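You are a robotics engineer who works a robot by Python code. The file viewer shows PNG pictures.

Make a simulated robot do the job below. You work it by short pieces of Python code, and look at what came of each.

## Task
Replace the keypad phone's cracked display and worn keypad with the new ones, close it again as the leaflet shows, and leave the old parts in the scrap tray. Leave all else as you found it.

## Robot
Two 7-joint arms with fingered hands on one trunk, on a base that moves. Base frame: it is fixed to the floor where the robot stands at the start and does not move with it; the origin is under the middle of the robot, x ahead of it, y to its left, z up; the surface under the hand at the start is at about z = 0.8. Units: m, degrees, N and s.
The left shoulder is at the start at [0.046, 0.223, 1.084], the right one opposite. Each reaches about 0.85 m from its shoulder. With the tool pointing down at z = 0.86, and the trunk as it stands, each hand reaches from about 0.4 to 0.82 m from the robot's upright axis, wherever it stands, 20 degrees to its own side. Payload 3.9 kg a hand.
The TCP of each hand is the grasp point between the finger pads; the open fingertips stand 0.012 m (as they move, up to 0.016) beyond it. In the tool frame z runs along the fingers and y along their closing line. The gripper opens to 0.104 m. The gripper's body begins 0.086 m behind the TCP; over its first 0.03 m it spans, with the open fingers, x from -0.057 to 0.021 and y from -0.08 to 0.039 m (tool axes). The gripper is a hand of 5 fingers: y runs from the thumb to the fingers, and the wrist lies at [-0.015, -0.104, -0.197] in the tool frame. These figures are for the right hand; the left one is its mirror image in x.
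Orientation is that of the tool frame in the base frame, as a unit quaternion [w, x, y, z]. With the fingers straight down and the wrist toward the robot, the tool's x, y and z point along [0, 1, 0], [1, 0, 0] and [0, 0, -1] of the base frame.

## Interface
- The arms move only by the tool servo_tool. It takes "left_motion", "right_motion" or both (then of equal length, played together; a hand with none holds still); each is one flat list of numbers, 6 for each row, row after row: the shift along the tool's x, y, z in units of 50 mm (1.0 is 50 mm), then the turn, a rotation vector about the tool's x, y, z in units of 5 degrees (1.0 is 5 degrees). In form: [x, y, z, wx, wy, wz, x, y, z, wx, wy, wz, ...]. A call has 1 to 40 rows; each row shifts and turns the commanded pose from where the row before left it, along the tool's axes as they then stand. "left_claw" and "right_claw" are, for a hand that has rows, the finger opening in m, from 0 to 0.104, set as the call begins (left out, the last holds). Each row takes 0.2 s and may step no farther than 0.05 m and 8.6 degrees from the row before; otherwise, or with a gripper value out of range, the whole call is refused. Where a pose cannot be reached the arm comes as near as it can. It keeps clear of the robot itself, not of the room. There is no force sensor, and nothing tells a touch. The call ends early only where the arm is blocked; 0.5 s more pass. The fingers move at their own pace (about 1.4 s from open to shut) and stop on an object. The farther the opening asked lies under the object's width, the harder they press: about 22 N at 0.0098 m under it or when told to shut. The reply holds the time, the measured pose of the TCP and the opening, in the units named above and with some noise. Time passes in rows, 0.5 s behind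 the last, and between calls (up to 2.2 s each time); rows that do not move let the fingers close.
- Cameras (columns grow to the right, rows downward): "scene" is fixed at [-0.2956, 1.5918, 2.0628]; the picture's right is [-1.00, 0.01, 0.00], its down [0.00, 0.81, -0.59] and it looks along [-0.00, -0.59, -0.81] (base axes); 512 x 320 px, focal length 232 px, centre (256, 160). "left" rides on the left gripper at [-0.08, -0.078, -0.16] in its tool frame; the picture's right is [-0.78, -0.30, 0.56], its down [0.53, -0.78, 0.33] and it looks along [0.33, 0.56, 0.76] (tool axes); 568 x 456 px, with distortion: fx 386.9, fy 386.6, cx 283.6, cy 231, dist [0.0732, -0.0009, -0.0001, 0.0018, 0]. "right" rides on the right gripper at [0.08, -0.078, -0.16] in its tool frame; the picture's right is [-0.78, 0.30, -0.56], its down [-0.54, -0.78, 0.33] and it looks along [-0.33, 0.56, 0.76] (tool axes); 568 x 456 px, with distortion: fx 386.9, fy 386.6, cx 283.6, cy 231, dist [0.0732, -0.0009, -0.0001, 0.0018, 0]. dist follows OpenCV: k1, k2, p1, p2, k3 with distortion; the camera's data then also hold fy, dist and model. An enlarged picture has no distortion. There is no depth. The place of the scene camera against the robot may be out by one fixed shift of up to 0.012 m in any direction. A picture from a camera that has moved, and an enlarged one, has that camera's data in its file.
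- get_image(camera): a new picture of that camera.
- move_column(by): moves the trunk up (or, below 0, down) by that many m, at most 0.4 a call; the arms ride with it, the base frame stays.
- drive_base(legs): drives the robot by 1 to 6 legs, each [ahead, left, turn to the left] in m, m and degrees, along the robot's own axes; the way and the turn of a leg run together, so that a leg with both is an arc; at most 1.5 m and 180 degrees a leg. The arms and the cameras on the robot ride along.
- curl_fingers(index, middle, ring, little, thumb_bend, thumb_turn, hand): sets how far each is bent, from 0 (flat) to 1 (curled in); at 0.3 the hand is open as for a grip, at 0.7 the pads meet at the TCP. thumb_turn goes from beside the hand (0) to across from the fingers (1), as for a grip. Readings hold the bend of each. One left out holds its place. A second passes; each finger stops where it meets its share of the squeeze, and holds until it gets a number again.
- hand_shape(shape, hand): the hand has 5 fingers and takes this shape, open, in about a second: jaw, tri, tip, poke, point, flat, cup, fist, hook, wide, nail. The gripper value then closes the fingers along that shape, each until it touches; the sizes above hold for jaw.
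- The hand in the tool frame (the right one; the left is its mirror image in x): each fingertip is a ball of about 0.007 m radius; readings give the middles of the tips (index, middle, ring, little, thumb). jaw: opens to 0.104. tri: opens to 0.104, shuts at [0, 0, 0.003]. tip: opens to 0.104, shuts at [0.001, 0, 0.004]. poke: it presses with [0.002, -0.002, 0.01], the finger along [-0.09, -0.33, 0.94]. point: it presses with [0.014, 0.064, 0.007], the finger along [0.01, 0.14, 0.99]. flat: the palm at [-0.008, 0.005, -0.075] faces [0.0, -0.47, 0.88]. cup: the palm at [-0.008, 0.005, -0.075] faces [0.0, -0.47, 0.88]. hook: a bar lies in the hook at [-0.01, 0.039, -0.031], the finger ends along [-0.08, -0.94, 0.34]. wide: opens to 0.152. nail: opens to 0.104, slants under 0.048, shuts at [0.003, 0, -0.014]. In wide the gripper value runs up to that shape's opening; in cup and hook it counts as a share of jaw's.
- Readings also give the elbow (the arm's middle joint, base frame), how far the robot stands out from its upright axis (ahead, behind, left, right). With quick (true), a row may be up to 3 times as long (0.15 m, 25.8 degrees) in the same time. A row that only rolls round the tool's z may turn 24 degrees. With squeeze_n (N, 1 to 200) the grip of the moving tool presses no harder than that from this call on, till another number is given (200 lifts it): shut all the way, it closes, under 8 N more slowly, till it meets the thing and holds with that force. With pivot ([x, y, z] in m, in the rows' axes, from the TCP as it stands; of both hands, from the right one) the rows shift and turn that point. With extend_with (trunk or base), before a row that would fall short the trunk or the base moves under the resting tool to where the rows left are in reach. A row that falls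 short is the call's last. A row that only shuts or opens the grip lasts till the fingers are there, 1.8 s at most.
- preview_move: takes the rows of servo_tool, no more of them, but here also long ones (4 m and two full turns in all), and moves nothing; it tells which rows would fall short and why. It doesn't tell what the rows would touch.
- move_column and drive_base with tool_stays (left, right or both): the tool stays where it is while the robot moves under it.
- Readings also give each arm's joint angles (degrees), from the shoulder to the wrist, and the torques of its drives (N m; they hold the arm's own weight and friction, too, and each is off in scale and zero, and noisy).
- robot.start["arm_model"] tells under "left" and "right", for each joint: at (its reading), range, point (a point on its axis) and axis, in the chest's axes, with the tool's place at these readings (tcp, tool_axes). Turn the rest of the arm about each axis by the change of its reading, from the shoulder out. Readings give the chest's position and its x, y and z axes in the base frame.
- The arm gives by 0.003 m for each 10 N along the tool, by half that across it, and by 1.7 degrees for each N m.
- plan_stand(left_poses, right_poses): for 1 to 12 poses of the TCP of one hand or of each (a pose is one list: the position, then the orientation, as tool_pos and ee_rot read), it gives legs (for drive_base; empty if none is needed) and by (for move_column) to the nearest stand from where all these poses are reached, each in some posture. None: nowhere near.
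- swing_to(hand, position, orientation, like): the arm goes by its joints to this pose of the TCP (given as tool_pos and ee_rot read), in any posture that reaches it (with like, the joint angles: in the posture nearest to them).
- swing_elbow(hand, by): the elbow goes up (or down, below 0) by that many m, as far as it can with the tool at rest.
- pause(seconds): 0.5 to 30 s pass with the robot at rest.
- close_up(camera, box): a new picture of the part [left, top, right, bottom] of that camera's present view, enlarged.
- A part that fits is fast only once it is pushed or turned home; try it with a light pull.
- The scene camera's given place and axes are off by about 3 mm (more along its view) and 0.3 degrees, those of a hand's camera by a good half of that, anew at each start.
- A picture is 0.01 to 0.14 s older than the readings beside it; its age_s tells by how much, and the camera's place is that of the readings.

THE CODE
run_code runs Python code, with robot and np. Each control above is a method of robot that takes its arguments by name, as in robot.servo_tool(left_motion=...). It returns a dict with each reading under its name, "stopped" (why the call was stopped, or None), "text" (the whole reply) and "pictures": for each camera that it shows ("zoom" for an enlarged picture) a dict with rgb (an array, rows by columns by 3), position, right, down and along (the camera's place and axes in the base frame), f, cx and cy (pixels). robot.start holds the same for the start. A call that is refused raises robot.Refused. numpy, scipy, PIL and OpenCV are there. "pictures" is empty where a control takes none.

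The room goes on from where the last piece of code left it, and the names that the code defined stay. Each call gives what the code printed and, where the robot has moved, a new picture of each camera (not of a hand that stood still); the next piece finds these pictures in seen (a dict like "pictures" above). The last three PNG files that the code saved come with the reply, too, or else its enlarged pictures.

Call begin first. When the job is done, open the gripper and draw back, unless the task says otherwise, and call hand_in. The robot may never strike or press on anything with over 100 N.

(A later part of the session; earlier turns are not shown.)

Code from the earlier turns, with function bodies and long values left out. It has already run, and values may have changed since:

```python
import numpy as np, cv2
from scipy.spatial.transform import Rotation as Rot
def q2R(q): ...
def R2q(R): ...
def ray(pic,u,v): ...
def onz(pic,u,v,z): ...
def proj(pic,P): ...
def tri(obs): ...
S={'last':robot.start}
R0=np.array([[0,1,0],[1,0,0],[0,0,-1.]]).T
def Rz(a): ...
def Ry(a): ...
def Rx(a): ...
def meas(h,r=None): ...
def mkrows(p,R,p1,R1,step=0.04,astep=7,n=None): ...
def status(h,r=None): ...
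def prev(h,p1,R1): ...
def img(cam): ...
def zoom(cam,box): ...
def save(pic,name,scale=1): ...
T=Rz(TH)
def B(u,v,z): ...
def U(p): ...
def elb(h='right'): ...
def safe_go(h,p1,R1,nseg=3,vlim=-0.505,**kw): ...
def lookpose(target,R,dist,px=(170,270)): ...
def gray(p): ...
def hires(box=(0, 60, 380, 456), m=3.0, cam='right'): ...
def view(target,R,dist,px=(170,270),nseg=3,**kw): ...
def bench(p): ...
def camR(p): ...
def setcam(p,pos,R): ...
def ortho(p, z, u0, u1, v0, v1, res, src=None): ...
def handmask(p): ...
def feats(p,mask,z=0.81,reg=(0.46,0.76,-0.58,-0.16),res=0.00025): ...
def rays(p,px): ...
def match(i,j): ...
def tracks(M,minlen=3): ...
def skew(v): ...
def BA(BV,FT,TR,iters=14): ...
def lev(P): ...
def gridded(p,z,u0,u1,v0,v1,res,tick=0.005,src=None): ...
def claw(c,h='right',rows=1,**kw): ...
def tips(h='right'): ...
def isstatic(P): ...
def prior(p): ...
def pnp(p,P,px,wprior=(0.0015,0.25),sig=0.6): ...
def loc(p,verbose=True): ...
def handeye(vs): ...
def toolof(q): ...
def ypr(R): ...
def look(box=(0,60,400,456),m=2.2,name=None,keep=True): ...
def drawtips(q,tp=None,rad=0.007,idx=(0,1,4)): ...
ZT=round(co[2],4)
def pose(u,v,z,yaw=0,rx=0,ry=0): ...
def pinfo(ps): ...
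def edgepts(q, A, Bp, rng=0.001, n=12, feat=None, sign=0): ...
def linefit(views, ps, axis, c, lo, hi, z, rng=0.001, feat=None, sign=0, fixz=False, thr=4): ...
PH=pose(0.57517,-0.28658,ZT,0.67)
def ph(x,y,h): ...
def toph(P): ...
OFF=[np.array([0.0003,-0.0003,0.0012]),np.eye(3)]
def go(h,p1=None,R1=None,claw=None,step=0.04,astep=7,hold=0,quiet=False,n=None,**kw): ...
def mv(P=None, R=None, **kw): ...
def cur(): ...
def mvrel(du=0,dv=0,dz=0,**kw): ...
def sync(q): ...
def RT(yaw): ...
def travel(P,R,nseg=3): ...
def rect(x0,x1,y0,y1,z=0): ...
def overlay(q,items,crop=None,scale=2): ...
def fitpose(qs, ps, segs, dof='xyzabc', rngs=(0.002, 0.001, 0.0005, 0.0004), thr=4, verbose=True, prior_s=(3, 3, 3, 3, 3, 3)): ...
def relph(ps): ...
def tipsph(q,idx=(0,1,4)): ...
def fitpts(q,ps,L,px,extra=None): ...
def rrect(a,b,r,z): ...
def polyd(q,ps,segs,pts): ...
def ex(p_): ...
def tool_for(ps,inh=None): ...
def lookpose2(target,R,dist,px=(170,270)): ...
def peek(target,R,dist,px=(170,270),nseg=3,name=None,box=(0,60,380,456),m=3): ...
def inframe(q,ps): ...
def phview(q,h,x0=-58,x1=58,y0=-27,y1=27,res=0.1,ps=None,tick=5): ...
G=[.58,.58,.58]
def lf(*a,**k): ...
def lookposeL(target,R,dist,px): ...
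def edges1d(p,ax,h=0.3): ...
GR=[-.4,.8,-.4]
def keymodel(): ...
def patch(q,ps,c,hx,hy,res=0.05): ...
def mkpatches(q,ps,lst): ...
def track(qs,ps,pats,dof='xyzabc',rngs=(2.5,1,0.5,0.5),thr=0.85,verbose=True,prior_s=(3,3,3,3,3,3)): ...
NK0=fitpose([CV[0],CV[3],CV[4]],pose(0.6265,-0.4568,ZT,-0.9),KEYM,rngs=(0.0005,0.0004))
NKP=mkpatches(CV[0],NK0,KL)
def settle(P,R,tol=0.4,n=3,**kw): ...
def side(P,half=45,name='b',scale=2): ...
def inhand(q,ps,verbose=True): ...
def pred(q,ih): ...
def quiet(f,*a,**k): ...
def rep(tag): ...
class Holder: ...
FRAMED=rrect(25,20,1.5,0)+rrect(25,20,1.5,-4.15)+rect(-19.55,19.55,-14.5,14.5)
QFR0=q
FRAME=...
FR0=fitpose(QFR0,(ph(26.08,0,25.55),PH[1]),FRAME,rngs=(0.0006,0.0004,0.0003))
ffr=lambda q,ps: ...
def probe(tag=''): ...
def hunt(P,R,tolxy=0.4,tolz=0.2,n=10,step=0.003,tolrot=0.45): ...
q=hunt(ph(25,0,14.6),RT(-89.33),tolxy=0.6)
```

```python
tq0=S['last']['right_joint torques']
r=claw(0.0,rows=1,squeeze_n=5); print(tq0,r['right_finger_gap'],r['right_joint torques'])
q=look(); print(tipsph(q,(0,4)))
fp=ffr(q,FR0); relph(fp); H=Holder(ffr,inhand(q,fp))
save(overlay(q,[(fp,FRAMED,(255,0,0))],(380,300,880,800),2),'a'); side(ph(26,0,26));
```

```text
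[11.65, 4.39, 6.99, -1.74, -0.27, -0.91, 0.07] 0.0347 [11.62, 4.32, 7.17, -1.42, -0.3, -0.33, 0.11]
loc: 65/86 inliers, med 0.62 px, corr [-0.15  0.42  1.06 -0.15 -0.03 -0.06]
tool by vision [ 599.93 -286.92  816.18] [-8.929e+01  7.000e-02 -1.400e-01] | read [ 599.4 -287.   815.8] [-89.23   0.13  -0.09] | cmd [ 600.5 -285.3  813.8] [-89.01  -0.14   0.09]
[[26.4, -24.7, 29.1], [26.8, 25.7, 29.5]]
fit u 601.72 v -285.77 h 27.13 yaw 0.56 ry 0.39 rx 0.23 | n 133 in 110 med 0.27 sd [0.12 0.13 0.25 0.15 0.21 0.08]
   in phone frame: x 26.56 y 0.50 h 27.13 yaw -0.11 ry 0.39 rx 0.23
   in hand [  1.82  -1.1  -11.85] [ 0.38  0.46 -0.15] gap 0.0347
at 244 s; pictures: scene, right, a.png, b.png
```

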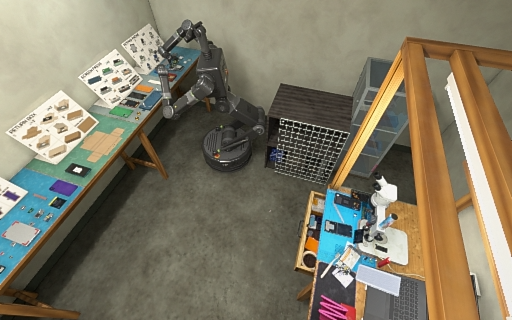

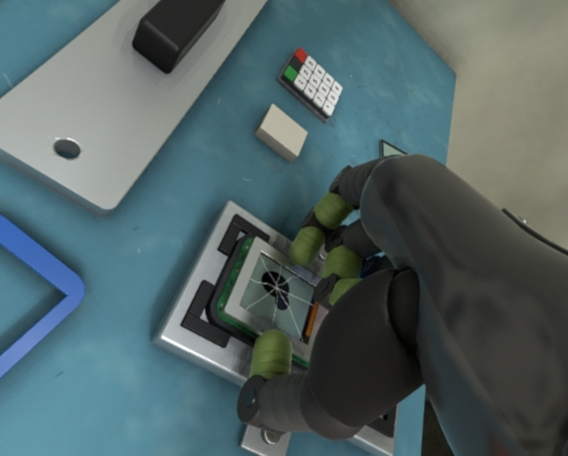

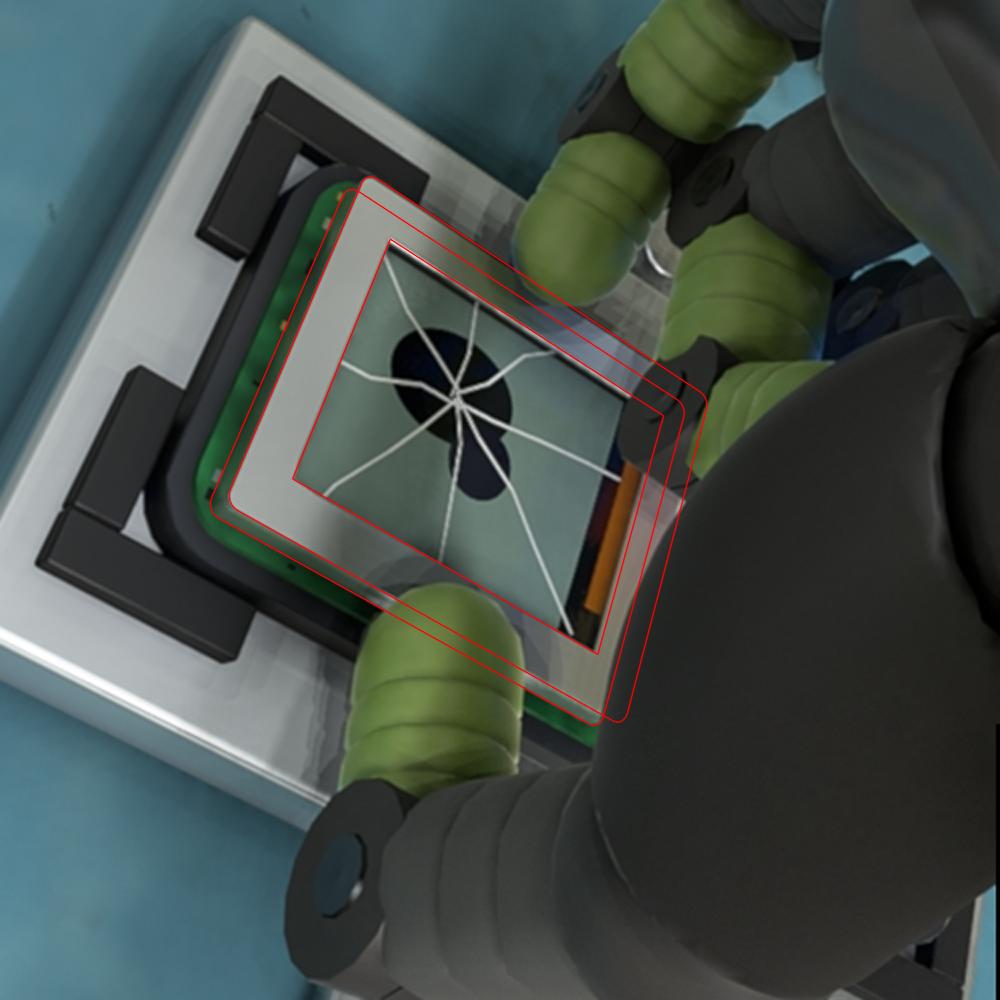

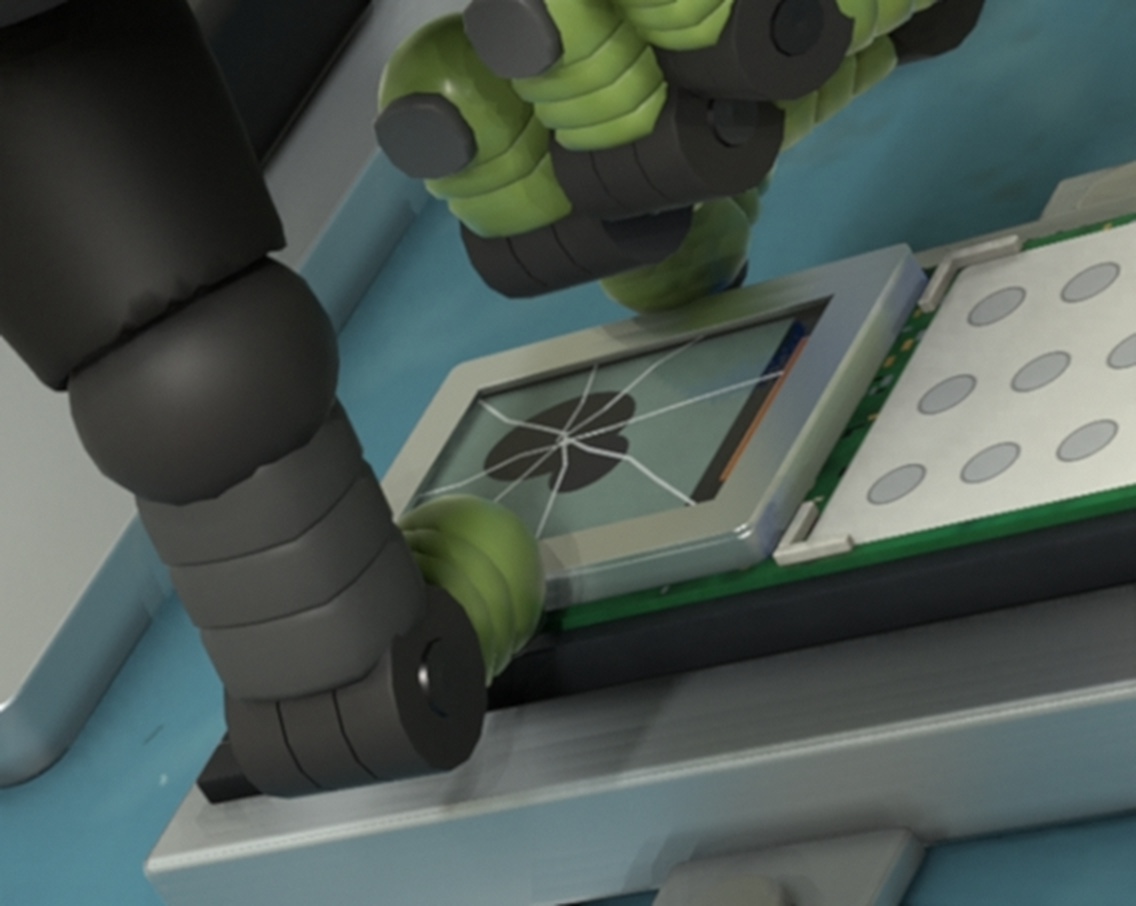

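```python
mvrel(dz=3,step=0.0015,hold=1); H.see(); print(S['last']['right_joint torques'],tipsph(H.q,(0,4)))
save(overlay(H.q,[(H.ps,FRAMED,(255,0,0))],(380,300,880,800),2),'a'); side(ph(26,0,26));
```

```text
part x 27.06 y 0.20 h 28.38 yaw 0.15 ry 2.53 rx 0.68 | tool [25.42 -0.74 18.16] inh [  1.65  -0.93 -10.21] [0.75 2.64 0.07] n 70 7 gap 0.0335
[11.11, 4.2, 6.86, -1.95, -0.37, -0.72, 0.04] [[27.7, -24.0, 31.0], [27.2, 24.9, 32.1]]
at 245 s; pictures: scene, a.png, b.png
```

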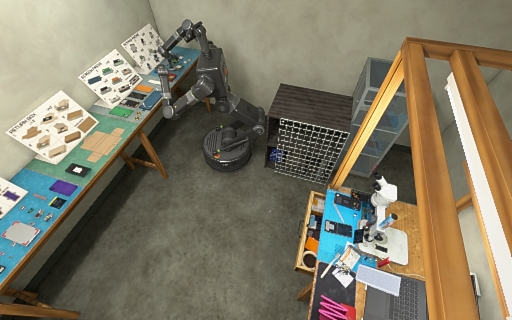

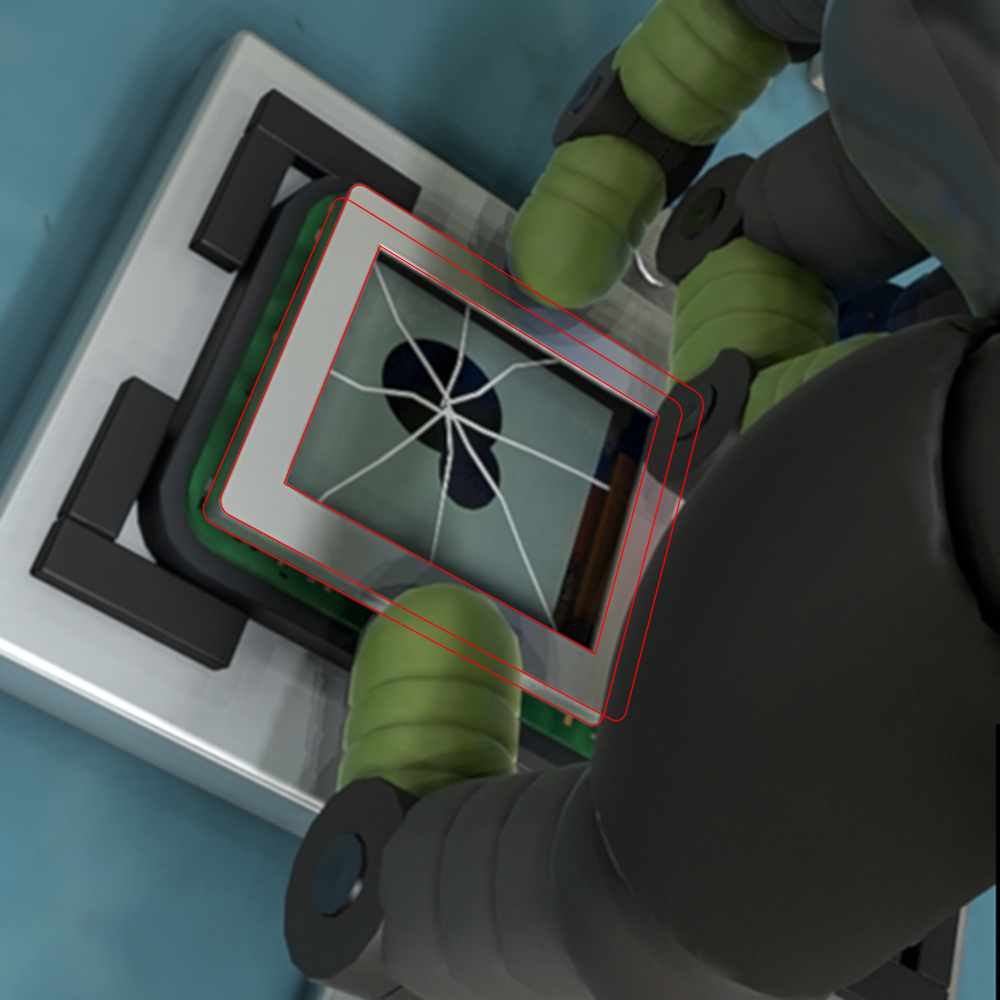

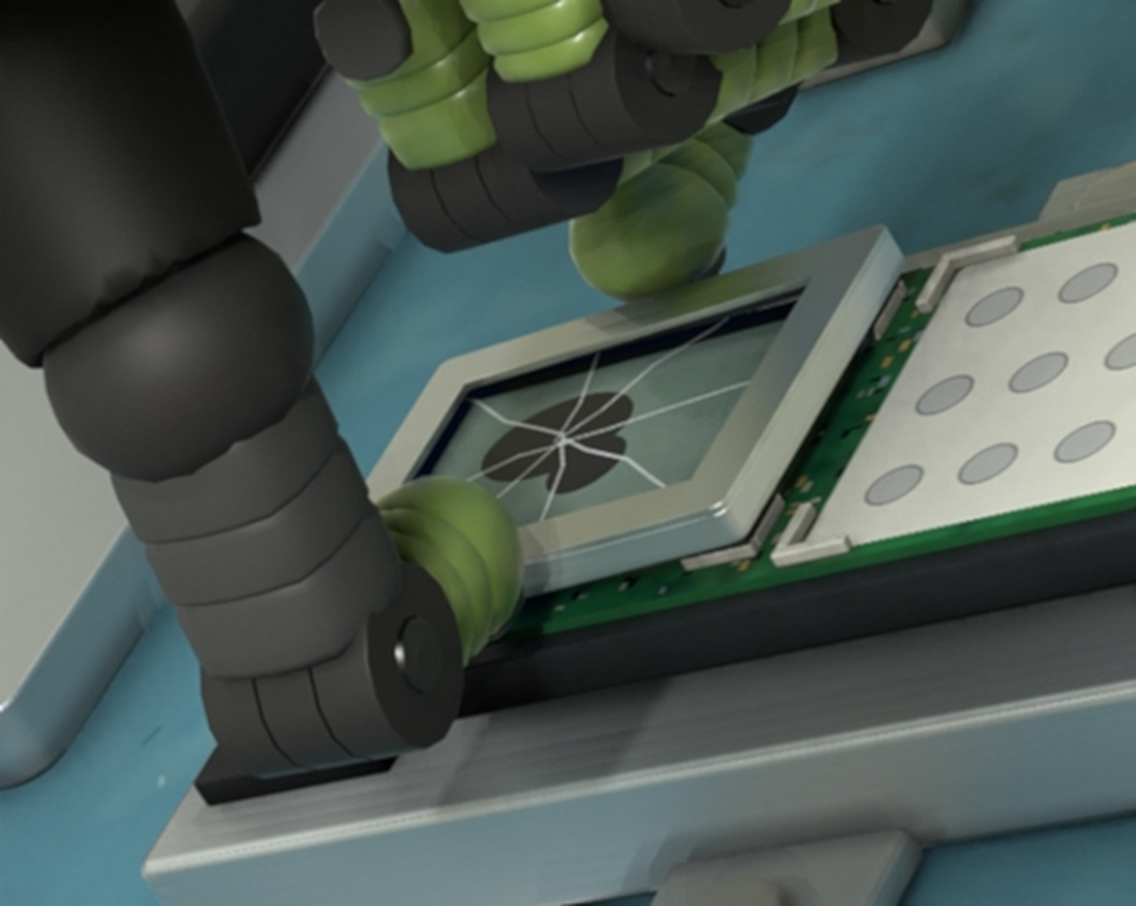

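```python
FRAME=[s if s[0][2]==0 else (s[0][:2]+(-0.45,),s[1][:2]+(-0.45,),G) for s in FRAME]
FRAME=[s for s in FRAME if s[0][2]==0]   # only clean top edges
relph(fitpose(QFR0,(ph(26.08,0,25.55),PH[1]),FRAME,rngs=(0.0006,0.0004,0.0003)))
mvrel(dz=8,step=0.004); H.see(); side(ph(26,0,30),name='c')
if S['last']['right_finger_gap']>0.03:
    P,R=cur(); mv(np.array([0.585,-0.42,P[2]]),step=0.02); mv(np.array([0.585,-0.42,ZT+0.001]),step=0.01); H.see()
    save(overlay(H.q,[(H.ps,FRAMED,(255,0,0))],(380,300,880,800),2),'a'); side(np.array([0.585,-0.42,ZT+0.005]))
```

```text
fit u 601.25 v -286.31 h 25.65 yaw 0.70 ry 0.03 rx -0.07 | n 97 in 89 med 0.27 sd [0.12 0.15 0.32 0.24 0.17 0.07]
   in phone frame: x 26.08 y -0.03 h 25.65 yaw 0.03 ry 0.03 rx -0.07
 part x 26.29 y -0.25 h 34.86 yaw 0.25 ry 2.19 rx 0.29 | tool [25.13 -0.58 26.06] inh [ 1.18 -0.31 -8.8 ] [0.37 2.31 0.21] n 76 7 gap 0.0335
 part x 9.04 y -132.28 h 10.63 yaw 0.14 ry 3.23 rx 0.65 | tool [   7.53 -132.95    1.07] inh [ 1.5  -0.66 -9.56] [0.67 3.16 0.11] n 27 7 gap 0.0335
at 249 s; pictures: scene, right, c.png, a.png, b.png
```

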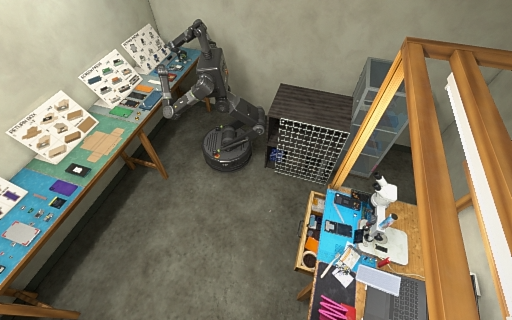

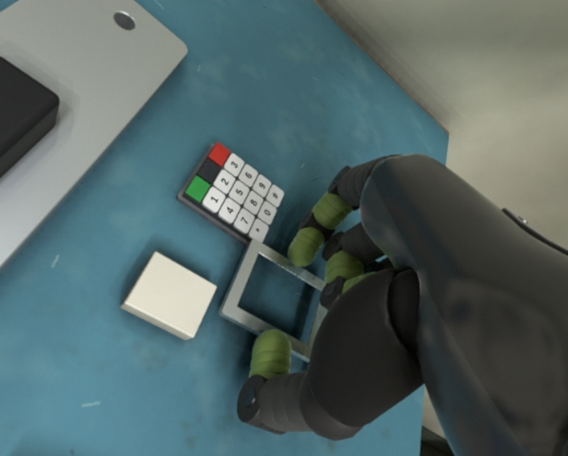

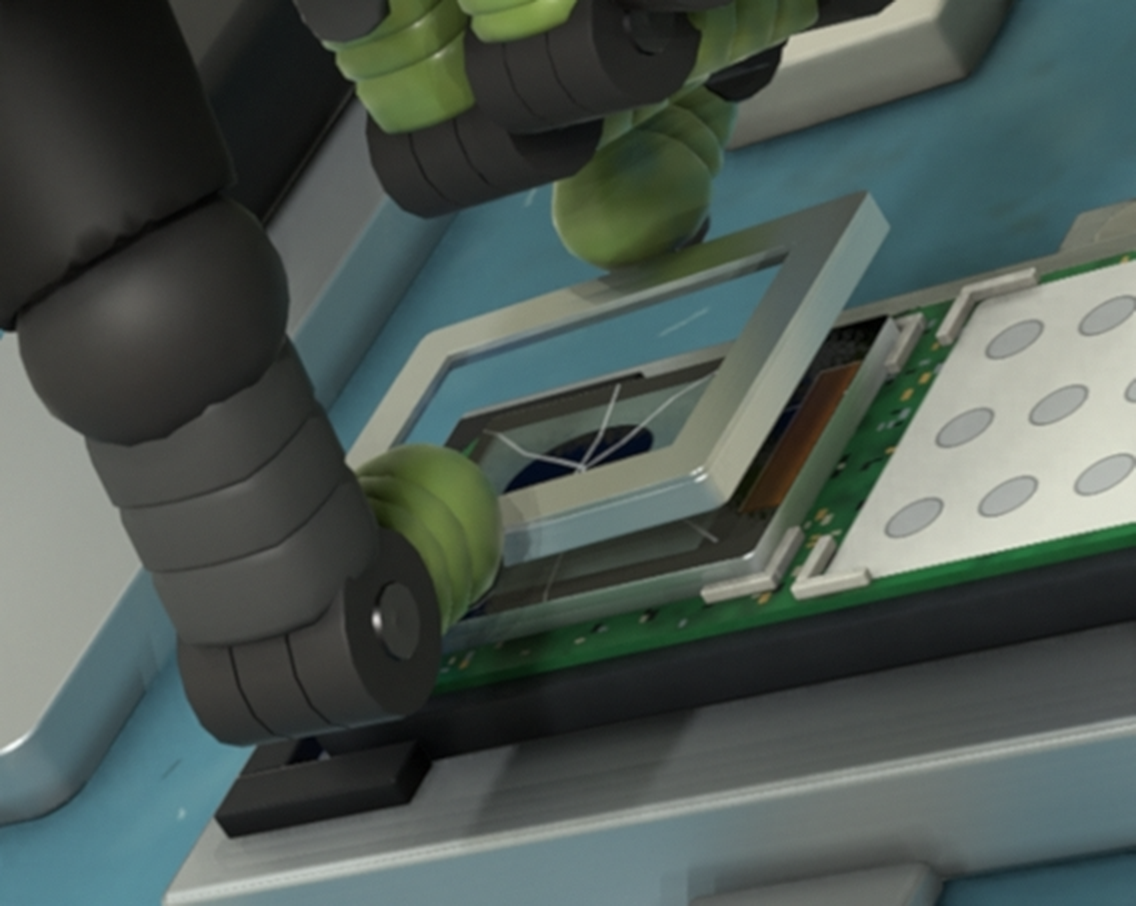

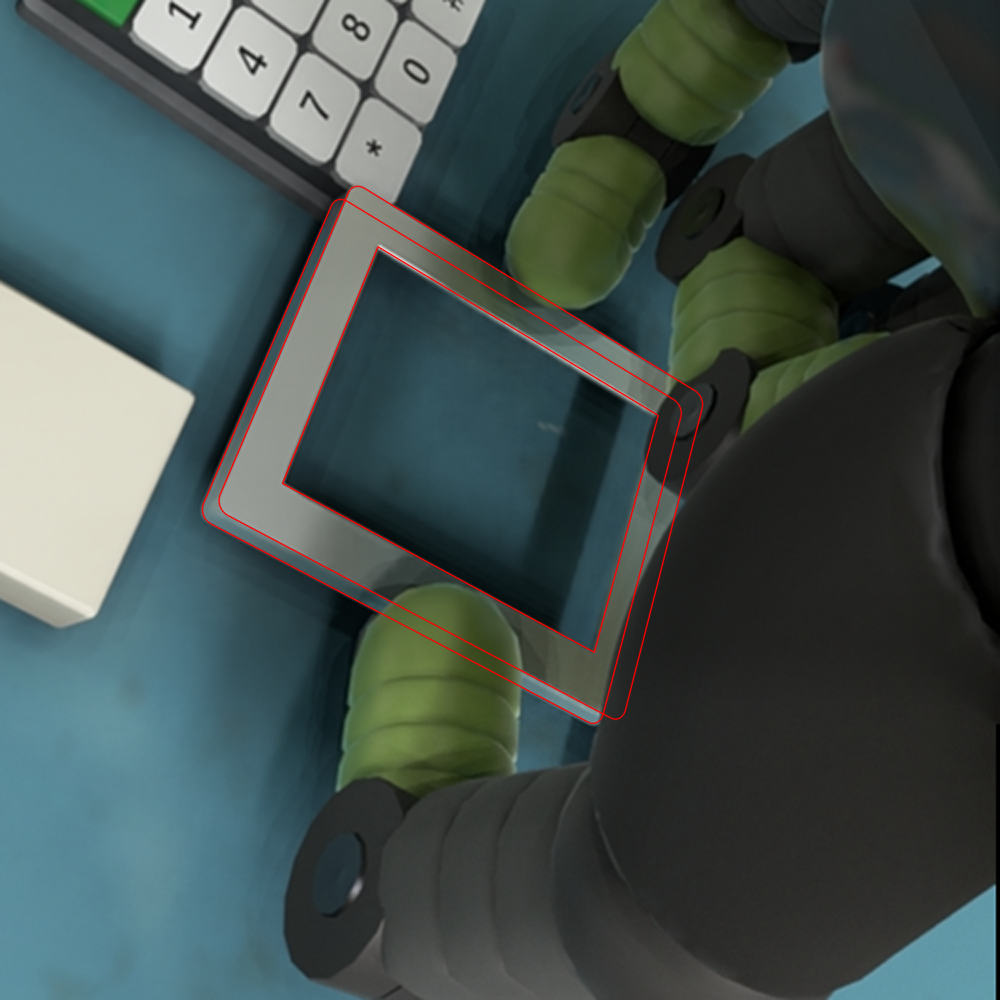

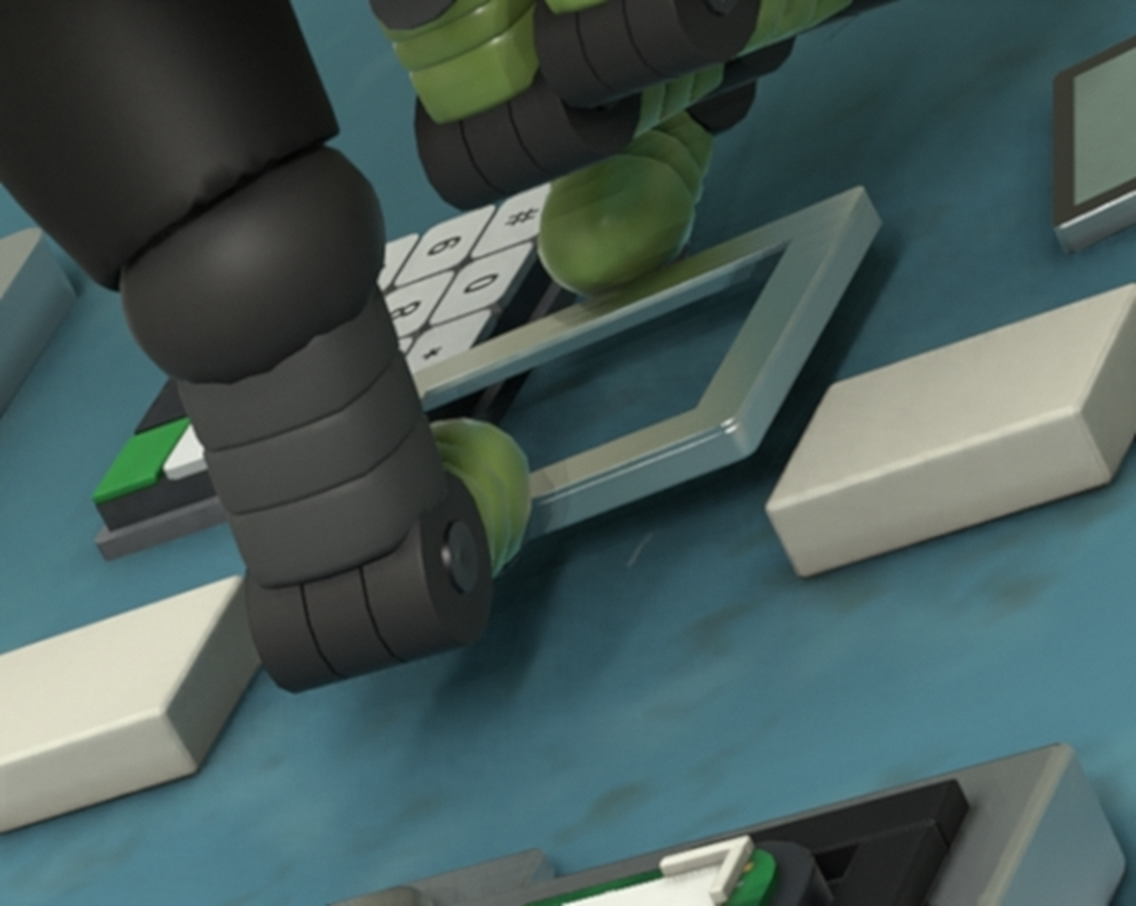

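```python
mvrel(dv=8,dz=1,step=0.004); H.see(); print(pinfo(H.ps))
mvrel(dz=-(H.p[2]-4.15-0.9),step=0.002,hold=1); H.see()
claw(0.046,rows=3); mvrel(dz=45,step=0.01,hold=1)
q=look(name='a'); sync(q)
FRP=fitpose(q,(np.r_[H.ps[0][:2],ZT+0.00415],PH[1]),FRAME,dof='xyc'); 
print('keypad'); track(q,NK0,NKP,dof='xyc');
```

```text
part x 8.75 y -124.65 h 11.46 yaw 0.22 ry 3.13 rx 0.70 | tool [   7.28 -125.27    1.98] inh [ 1.47 -0.63 -9.48] [0.66 3.15 0.13] n 30 7 gap 0.0335
u 585.38 v -411.12 h 11.46 yaw 0.89 ry 3.13 rx 0.70
 part x 8.95 y -124.51 h 4.60 yaw 0.14 ry 1.46 rx 0.49 | tool [   7.6  -125.     -4.74] inh [ 1.35 -0.49 -9.34] [0.45 1.45 0.11] n 34 7 gap 0.0335
loc: 39/54 inliers, med 0.51 px, corr [-0.57  0.36  0.05 -0.01  0.01  0.04]
tool by vision [ 583.84 -410.82  839.82] [-8.93e+01 -1.00e-01 -1.00e-02] | read [ 584.1 -410.9  840.5] [-8.935e+01 -2.000e-02  1.100e-01] | cmd [ 585.4 -410.7  839.8] [-89.01  -0.14   0.09]
fit u 585.84 v -410.52 h 4.15 yaw 0.65 ry 0.00 rx 0.00 | n 114 in 114 med 0.17 sd [0.01 0.02 0.06]
keypad
track u 626.86 v -456.89 h 0.05 yaw -0.80 ry -0.11 rx -0.39 | n 12 rms 0.08 sd [0.01 0.01 0.04]
at 255 s; pictures: scene, right, a.png
```

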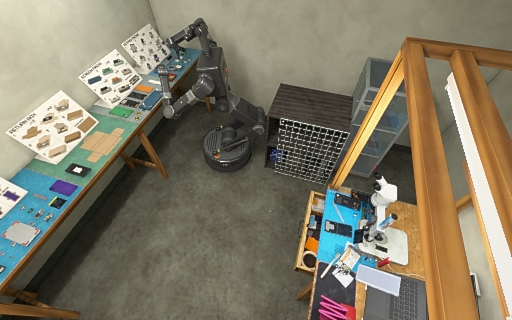

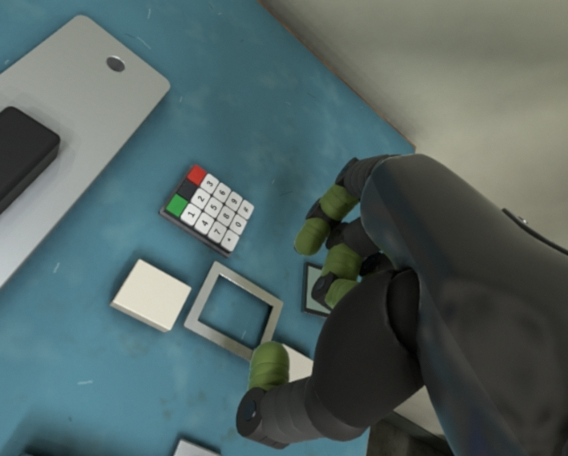

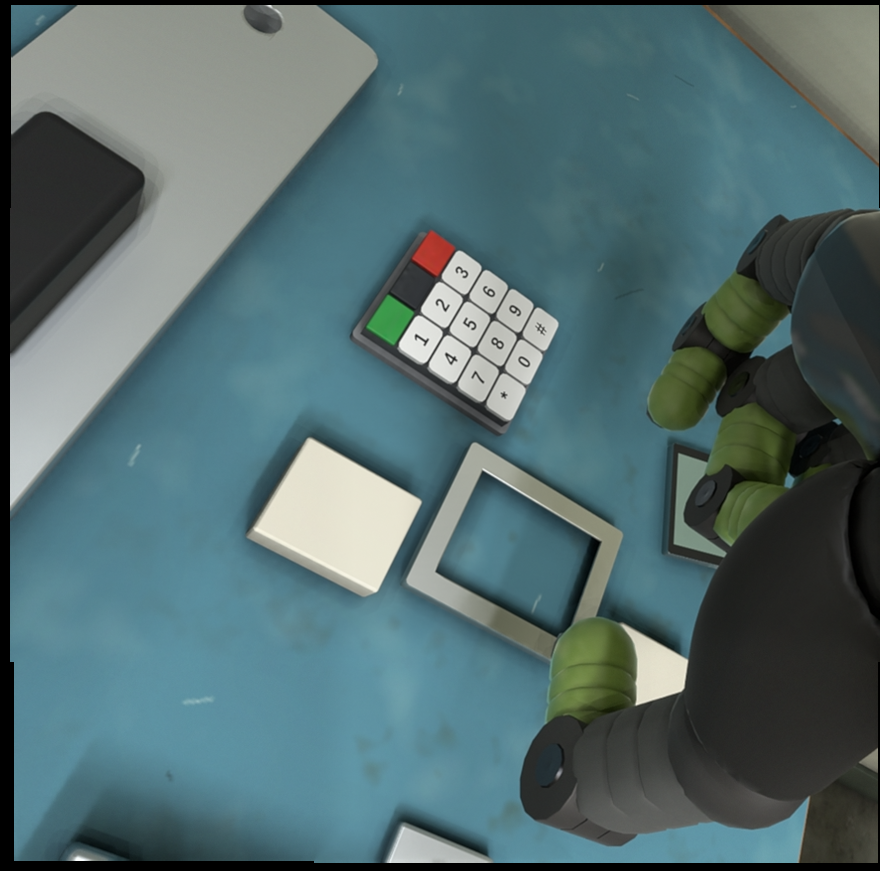

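```python
mvrel(dz=40)
D=[]
D.append(peek(ph(20,0,24),Rz(-40)@Ry(12)@R0,0.25,px=(150,250),name='a'))
D.append(peek(ph(20,0,24),RT(-89),0.235,px=(170,260),name='b'))
save(np.hstack([phview(q_,22.6,-6,56,-25,25,0.07,tick=2) for q_ in D]),'c')
```

```text
elbow [ 0.265 -0.489  1.13 ] joints [-27.1, 98.7, 33.6, 109.4, 71.5, -84.1, 84.8]
loc: 109/126 inliers, med 0.46 px, corr [ 0.07 -0.47  0.05 -0.03 -0.1  -0.05]
tool by vision [ 554.96 -326.58  898.19] [-40.1   -9.08   7.76] | read [ 556.3 -326.2  898.7] [-40.14  -9.09   7.65] | cmd [ 556.  -326.3  897.8] [-39.7   -9.24   7.73]
elbow [ 0.36  -0.385  1.194] joints [-46.4, 125.9, 38.3, 104.1, 85.9, -97.1, 147.7]
loc: 108/129 inliers, med 0.50 px, corr [ 0.19  0.47 -0.04 -0.02 -0.04 -0.01]
tool by vision [ 551.2  -272.54  881.38] [-8.871e+01  2.000e-02  2.000e-01] | read [ 551.  -272.2  881.2] [-8.889e+01 -6.000e-02  3.400e-01] | cmd [ 550.1 -272.   879.3] [-8.859e+01 -1.000e-01  3.000e-02]
at 264 s; pictures: scene, right, a.png, b.png, c.png
```

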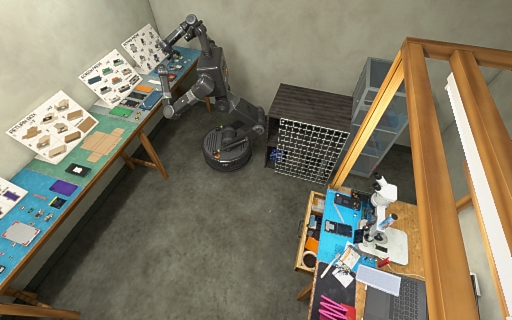

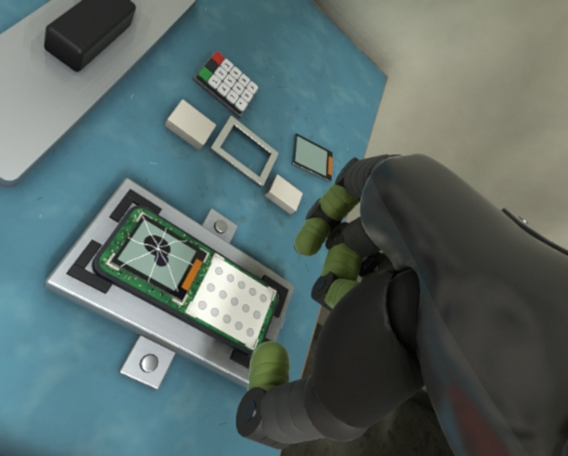

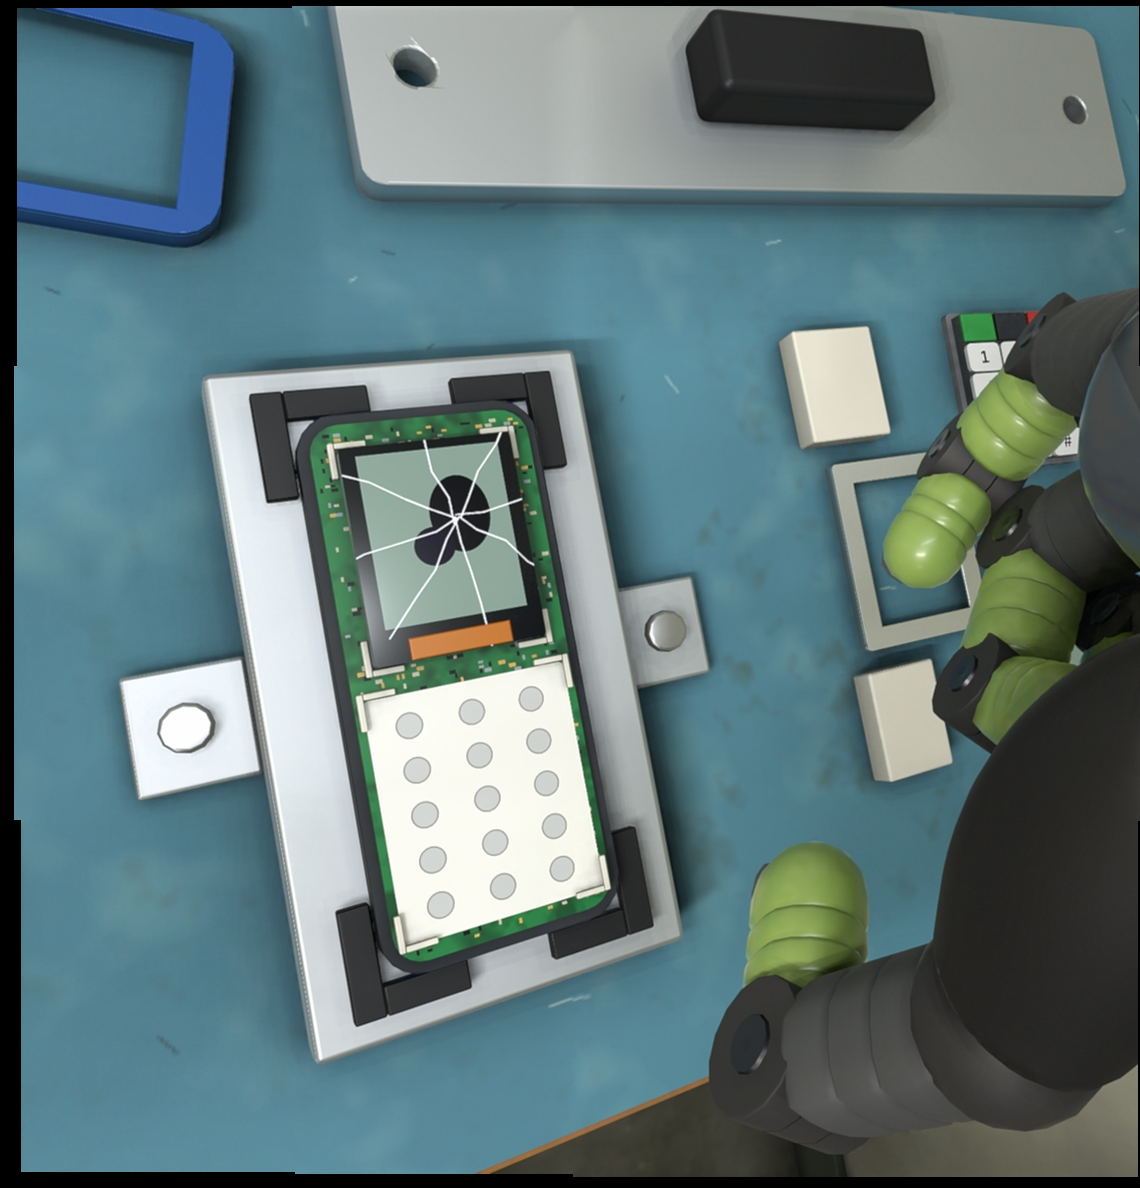

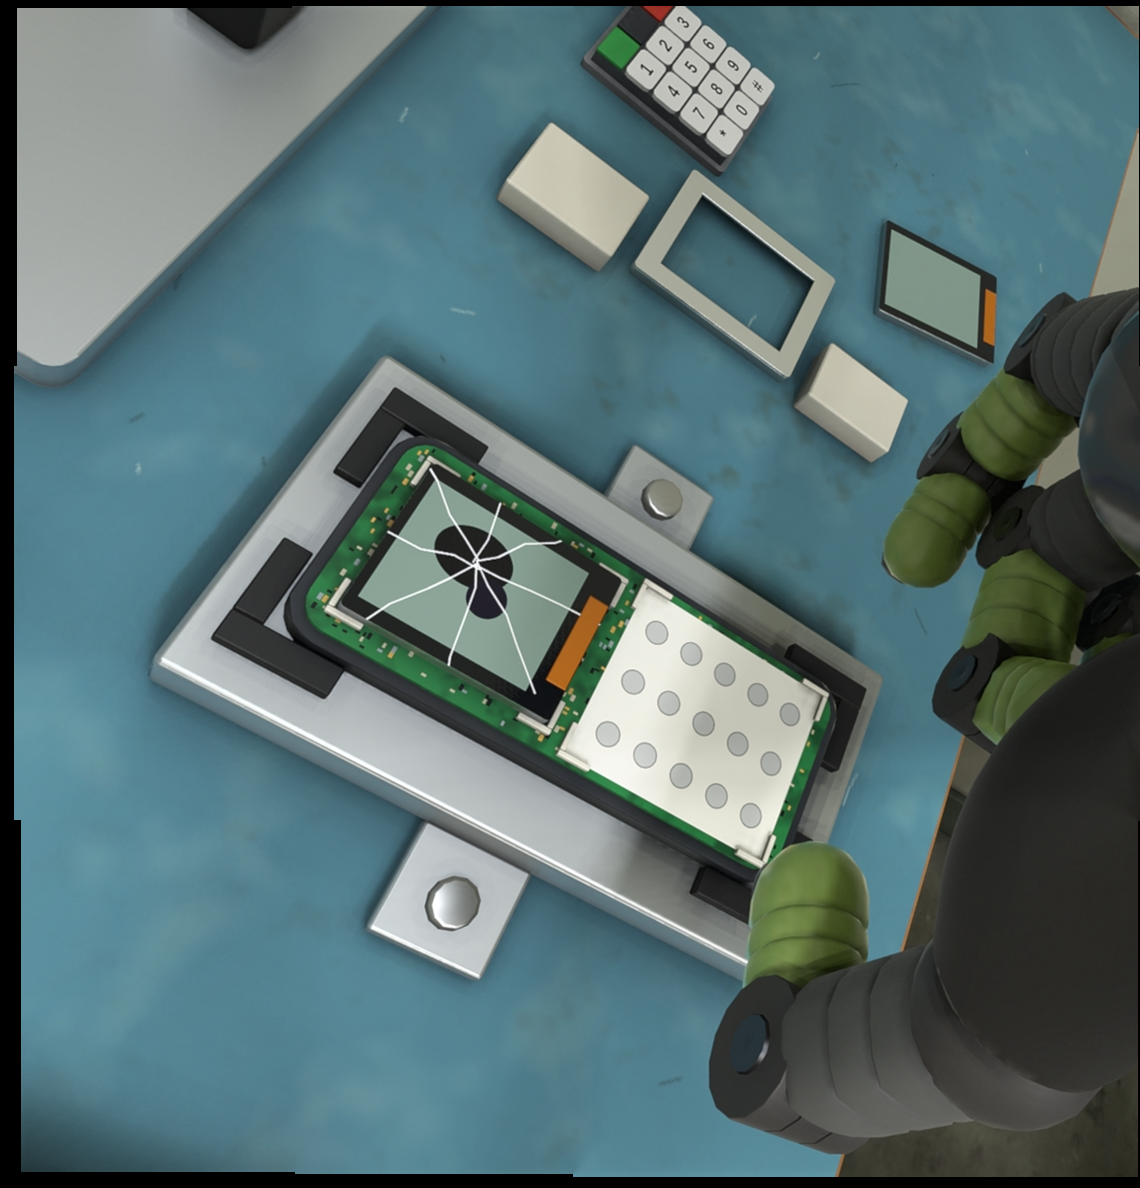

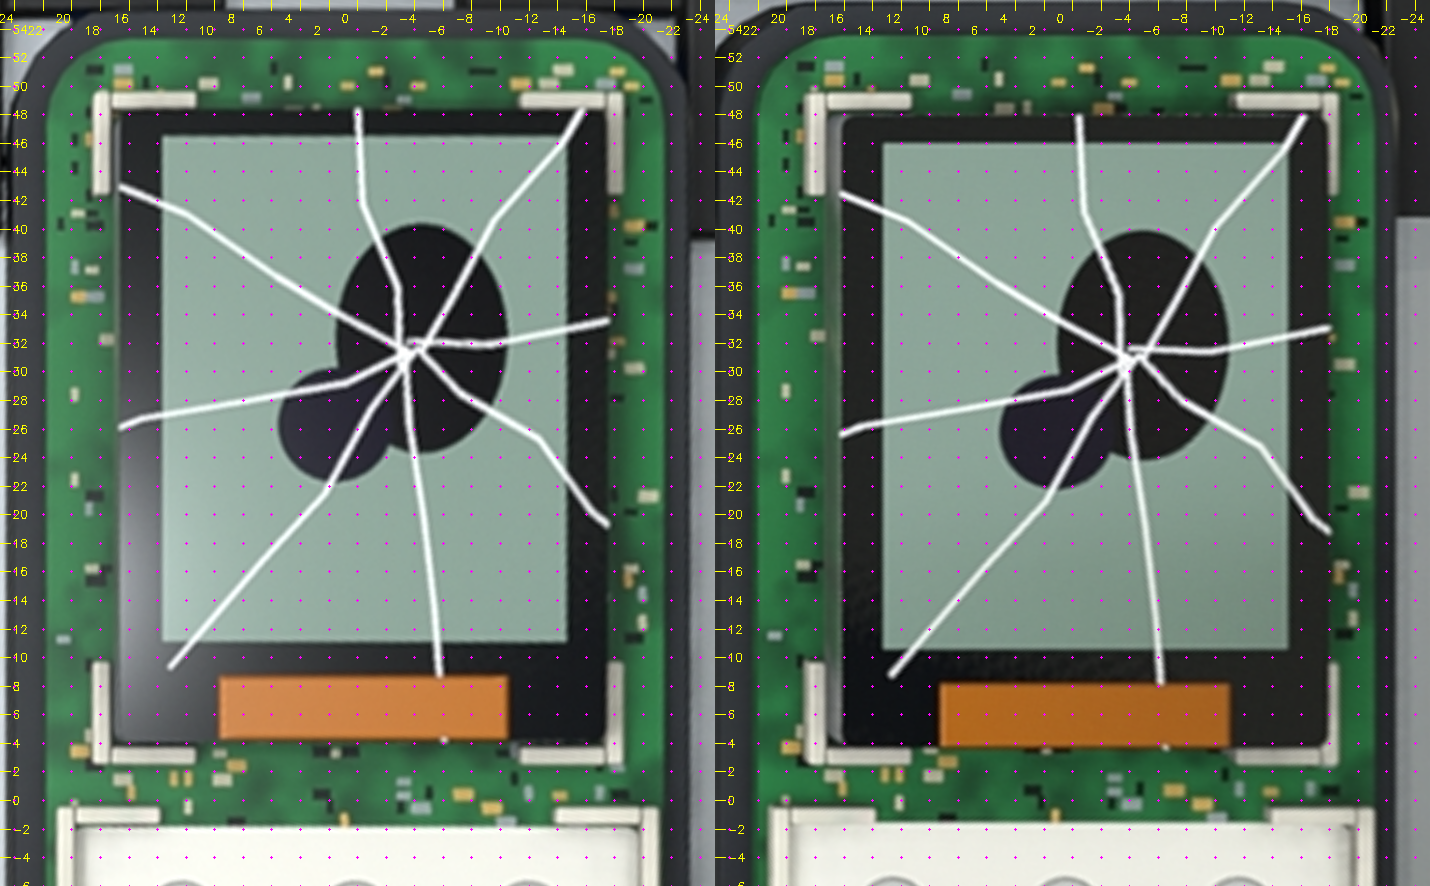

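```python
OR=[.8,0,-.6]
for n,a,f in [('lcd top',(1,46.3,2,12,24.4),G),('lcd bot',(1,11,-4,9,24.4),G),('lcd l',(0,14,14,24,24.4),G),('lcd r',(0,-14,12,20,24.4),G),('or top',(1,8.6,-3,8,24.4),OR),('or l',(0,10,5,8,24.4),OR),('or r',(0,-10,5,8,24.4),OR),('or bot',(1,4.1,-3,8,24.4),OR),('edge r',(0,-17,21,31,24.4),GR)]:
    print(n,lf(D,PH,*a,feat=f,fixz=True,rng=0.0006))
WH=[.7,0,.7]
for n,a in [('dg top outer L',(1,49.5,12,16,22.65)),('dg top outer R',(1,49.5,-16,-12,22.65)),('dg bot outer L',(1,2.5,12,16,22.65)),('dg bot outer R',(1,2.5,-16,-12,22.65)),('dg right outer',(0,-18.5,43,48,22.65)),('dg right outer b',(0,-18.5,4,9,22.65)),('dg left outer',(0,18.5,43,48,22.65)),('dg left inner',(0,17.3,43,47.5,22.65)),('kg top outer',(1,-0.5,14,19,22.65)),('kg bot outer',(1,-50.5,14,19,22.65)),('kg right outer',(0,-21,-7,-2,22.65)),('kg right outer b',(0,-21,-49,-44,22.65)),('kg left outer',(0,21,-7,-2,22.65))]:
    print(n,lf(D[:1],PH,*a,feat=WH,fixz=True,rng=0.0005),lf(D[1:],PH,*a,feat=WH,fixz=True,rng=0.0005))
# board features from the two views
def boardfeat(q):
    m=cv2.erode(q['mask'].astype(np.uint8)*255,np.ones((11,11),np.uint8)); return feats(q,m,z=ZT+0.0213,reg=(0.51,0.64,-0.32,-0.255),res=0.00012)
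fa,fb=boardfeat(D[0]),boardfeat(D[1]); Dm=2-2*fa['d']@fb['d'].T; Dm[np.linalg.norm(fa['P'][:,None]-fb['P'][None],axis=2)>0.0004]=9
k=Dm.argmin(1); ok=Dm.min(1)<0.15; pts=np.array([toph(tri([(D[0],*fa['px'][a]),(D[1],*fb['px'][k[a]])])[0]) for a in np.where(ok)[0]])
print(len(pts)); 
for nm,m in(('keys',(pts[:,0]<-3)&(np.abs(pts[:,1])<18)&(pts[:,0]>-48)),('green',(pts[:,0]>-1)&(np.abs(pts[:,1])<22))): print(nm,m.sum(),np.percentile(pts[m,2],[25,50,75]))
save(np.hstack([phview(q_,21.3,-56,56,-25,25,0.1,tick=5) for q_ in D]),'c')
```

```text
lcd top (46.12, 24.4, -0.0, 0.18)
lcd bot (10.97, 24.4, -0.04, 0.22)
lcd l (13.92, 24.4, 0.02, 0.06)
lcd r (-14.19, 24.4, -0.01, 0.04)
or top (8.62, 24.4, 0.02, 0.16)
or l (9.99, 24.4, -0.03, 0.03)
or r (-10.13, 24.4, -0.07, 0.06)
or bot (4.2, 24.4, -0.03, 0.23)
edge r (-17.05, 24.4, 0.1, 0.08)
dg top outer L (49.6, 22.65, 0.7, 0.1) (49.53, 22.65, 0.12, 0.04)
dg top outer R (49.54, 22.65, 1.36, 0.09) (49.53, 22.65, 0.14, 0.02)
dg bot outer L (2.56, 22.65, -0.07, 0.02) (2.53, 22.65, 0.83, 0.05)
dg bot outer R (2.52, 22.65, 0.03, 0.01) (2.5, 22.65, -0.05, 0.01)
dg right outer (-18.59, 22.65, -0.11, 0.01) (-18.58, 22.65, -0.17, 0.01)
dg right outer b (-18.57, 22.65, -0.2, 0.01) (-18.59, 22.65, -0.12, 0.02)
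dg left outer (18.52, 22.65, -0.18, 0.05) (18.64, 22.65, -3.62, 0.2)
dg left inner (17.38, 22.65, -0.37, 0.04) (17.36, 22.65, -0.21, 0.02)
kg top outer (-0.49, 22.65, -0.28, 0.01) (-0.53, 22.65, -0.28, 0.03)
kg bot outer (-50.51, 22.65, 0.36, 0.02) (-50.56, 22.65, 0.04, 0.04)
kg right outer (-21.07, 22.65, -0.1, 0.01) (-21.11, 22.65, -0.06, 0.01)
kg right outer b (-21.06, 22.65, -0.05, 0.0) (-21.1, 22.65, -0.15, 0.01)
kg left outer (21.06, 22.65, -0.04, 0.02) (21.24, 22.65, 0.49, 0.08)
372
keys 86 [21.15088894 21.35985611 21.63406437]
green 201 [21.35110403 21.44191727 21.54732277]
at 264 s; pictures: c.png
```

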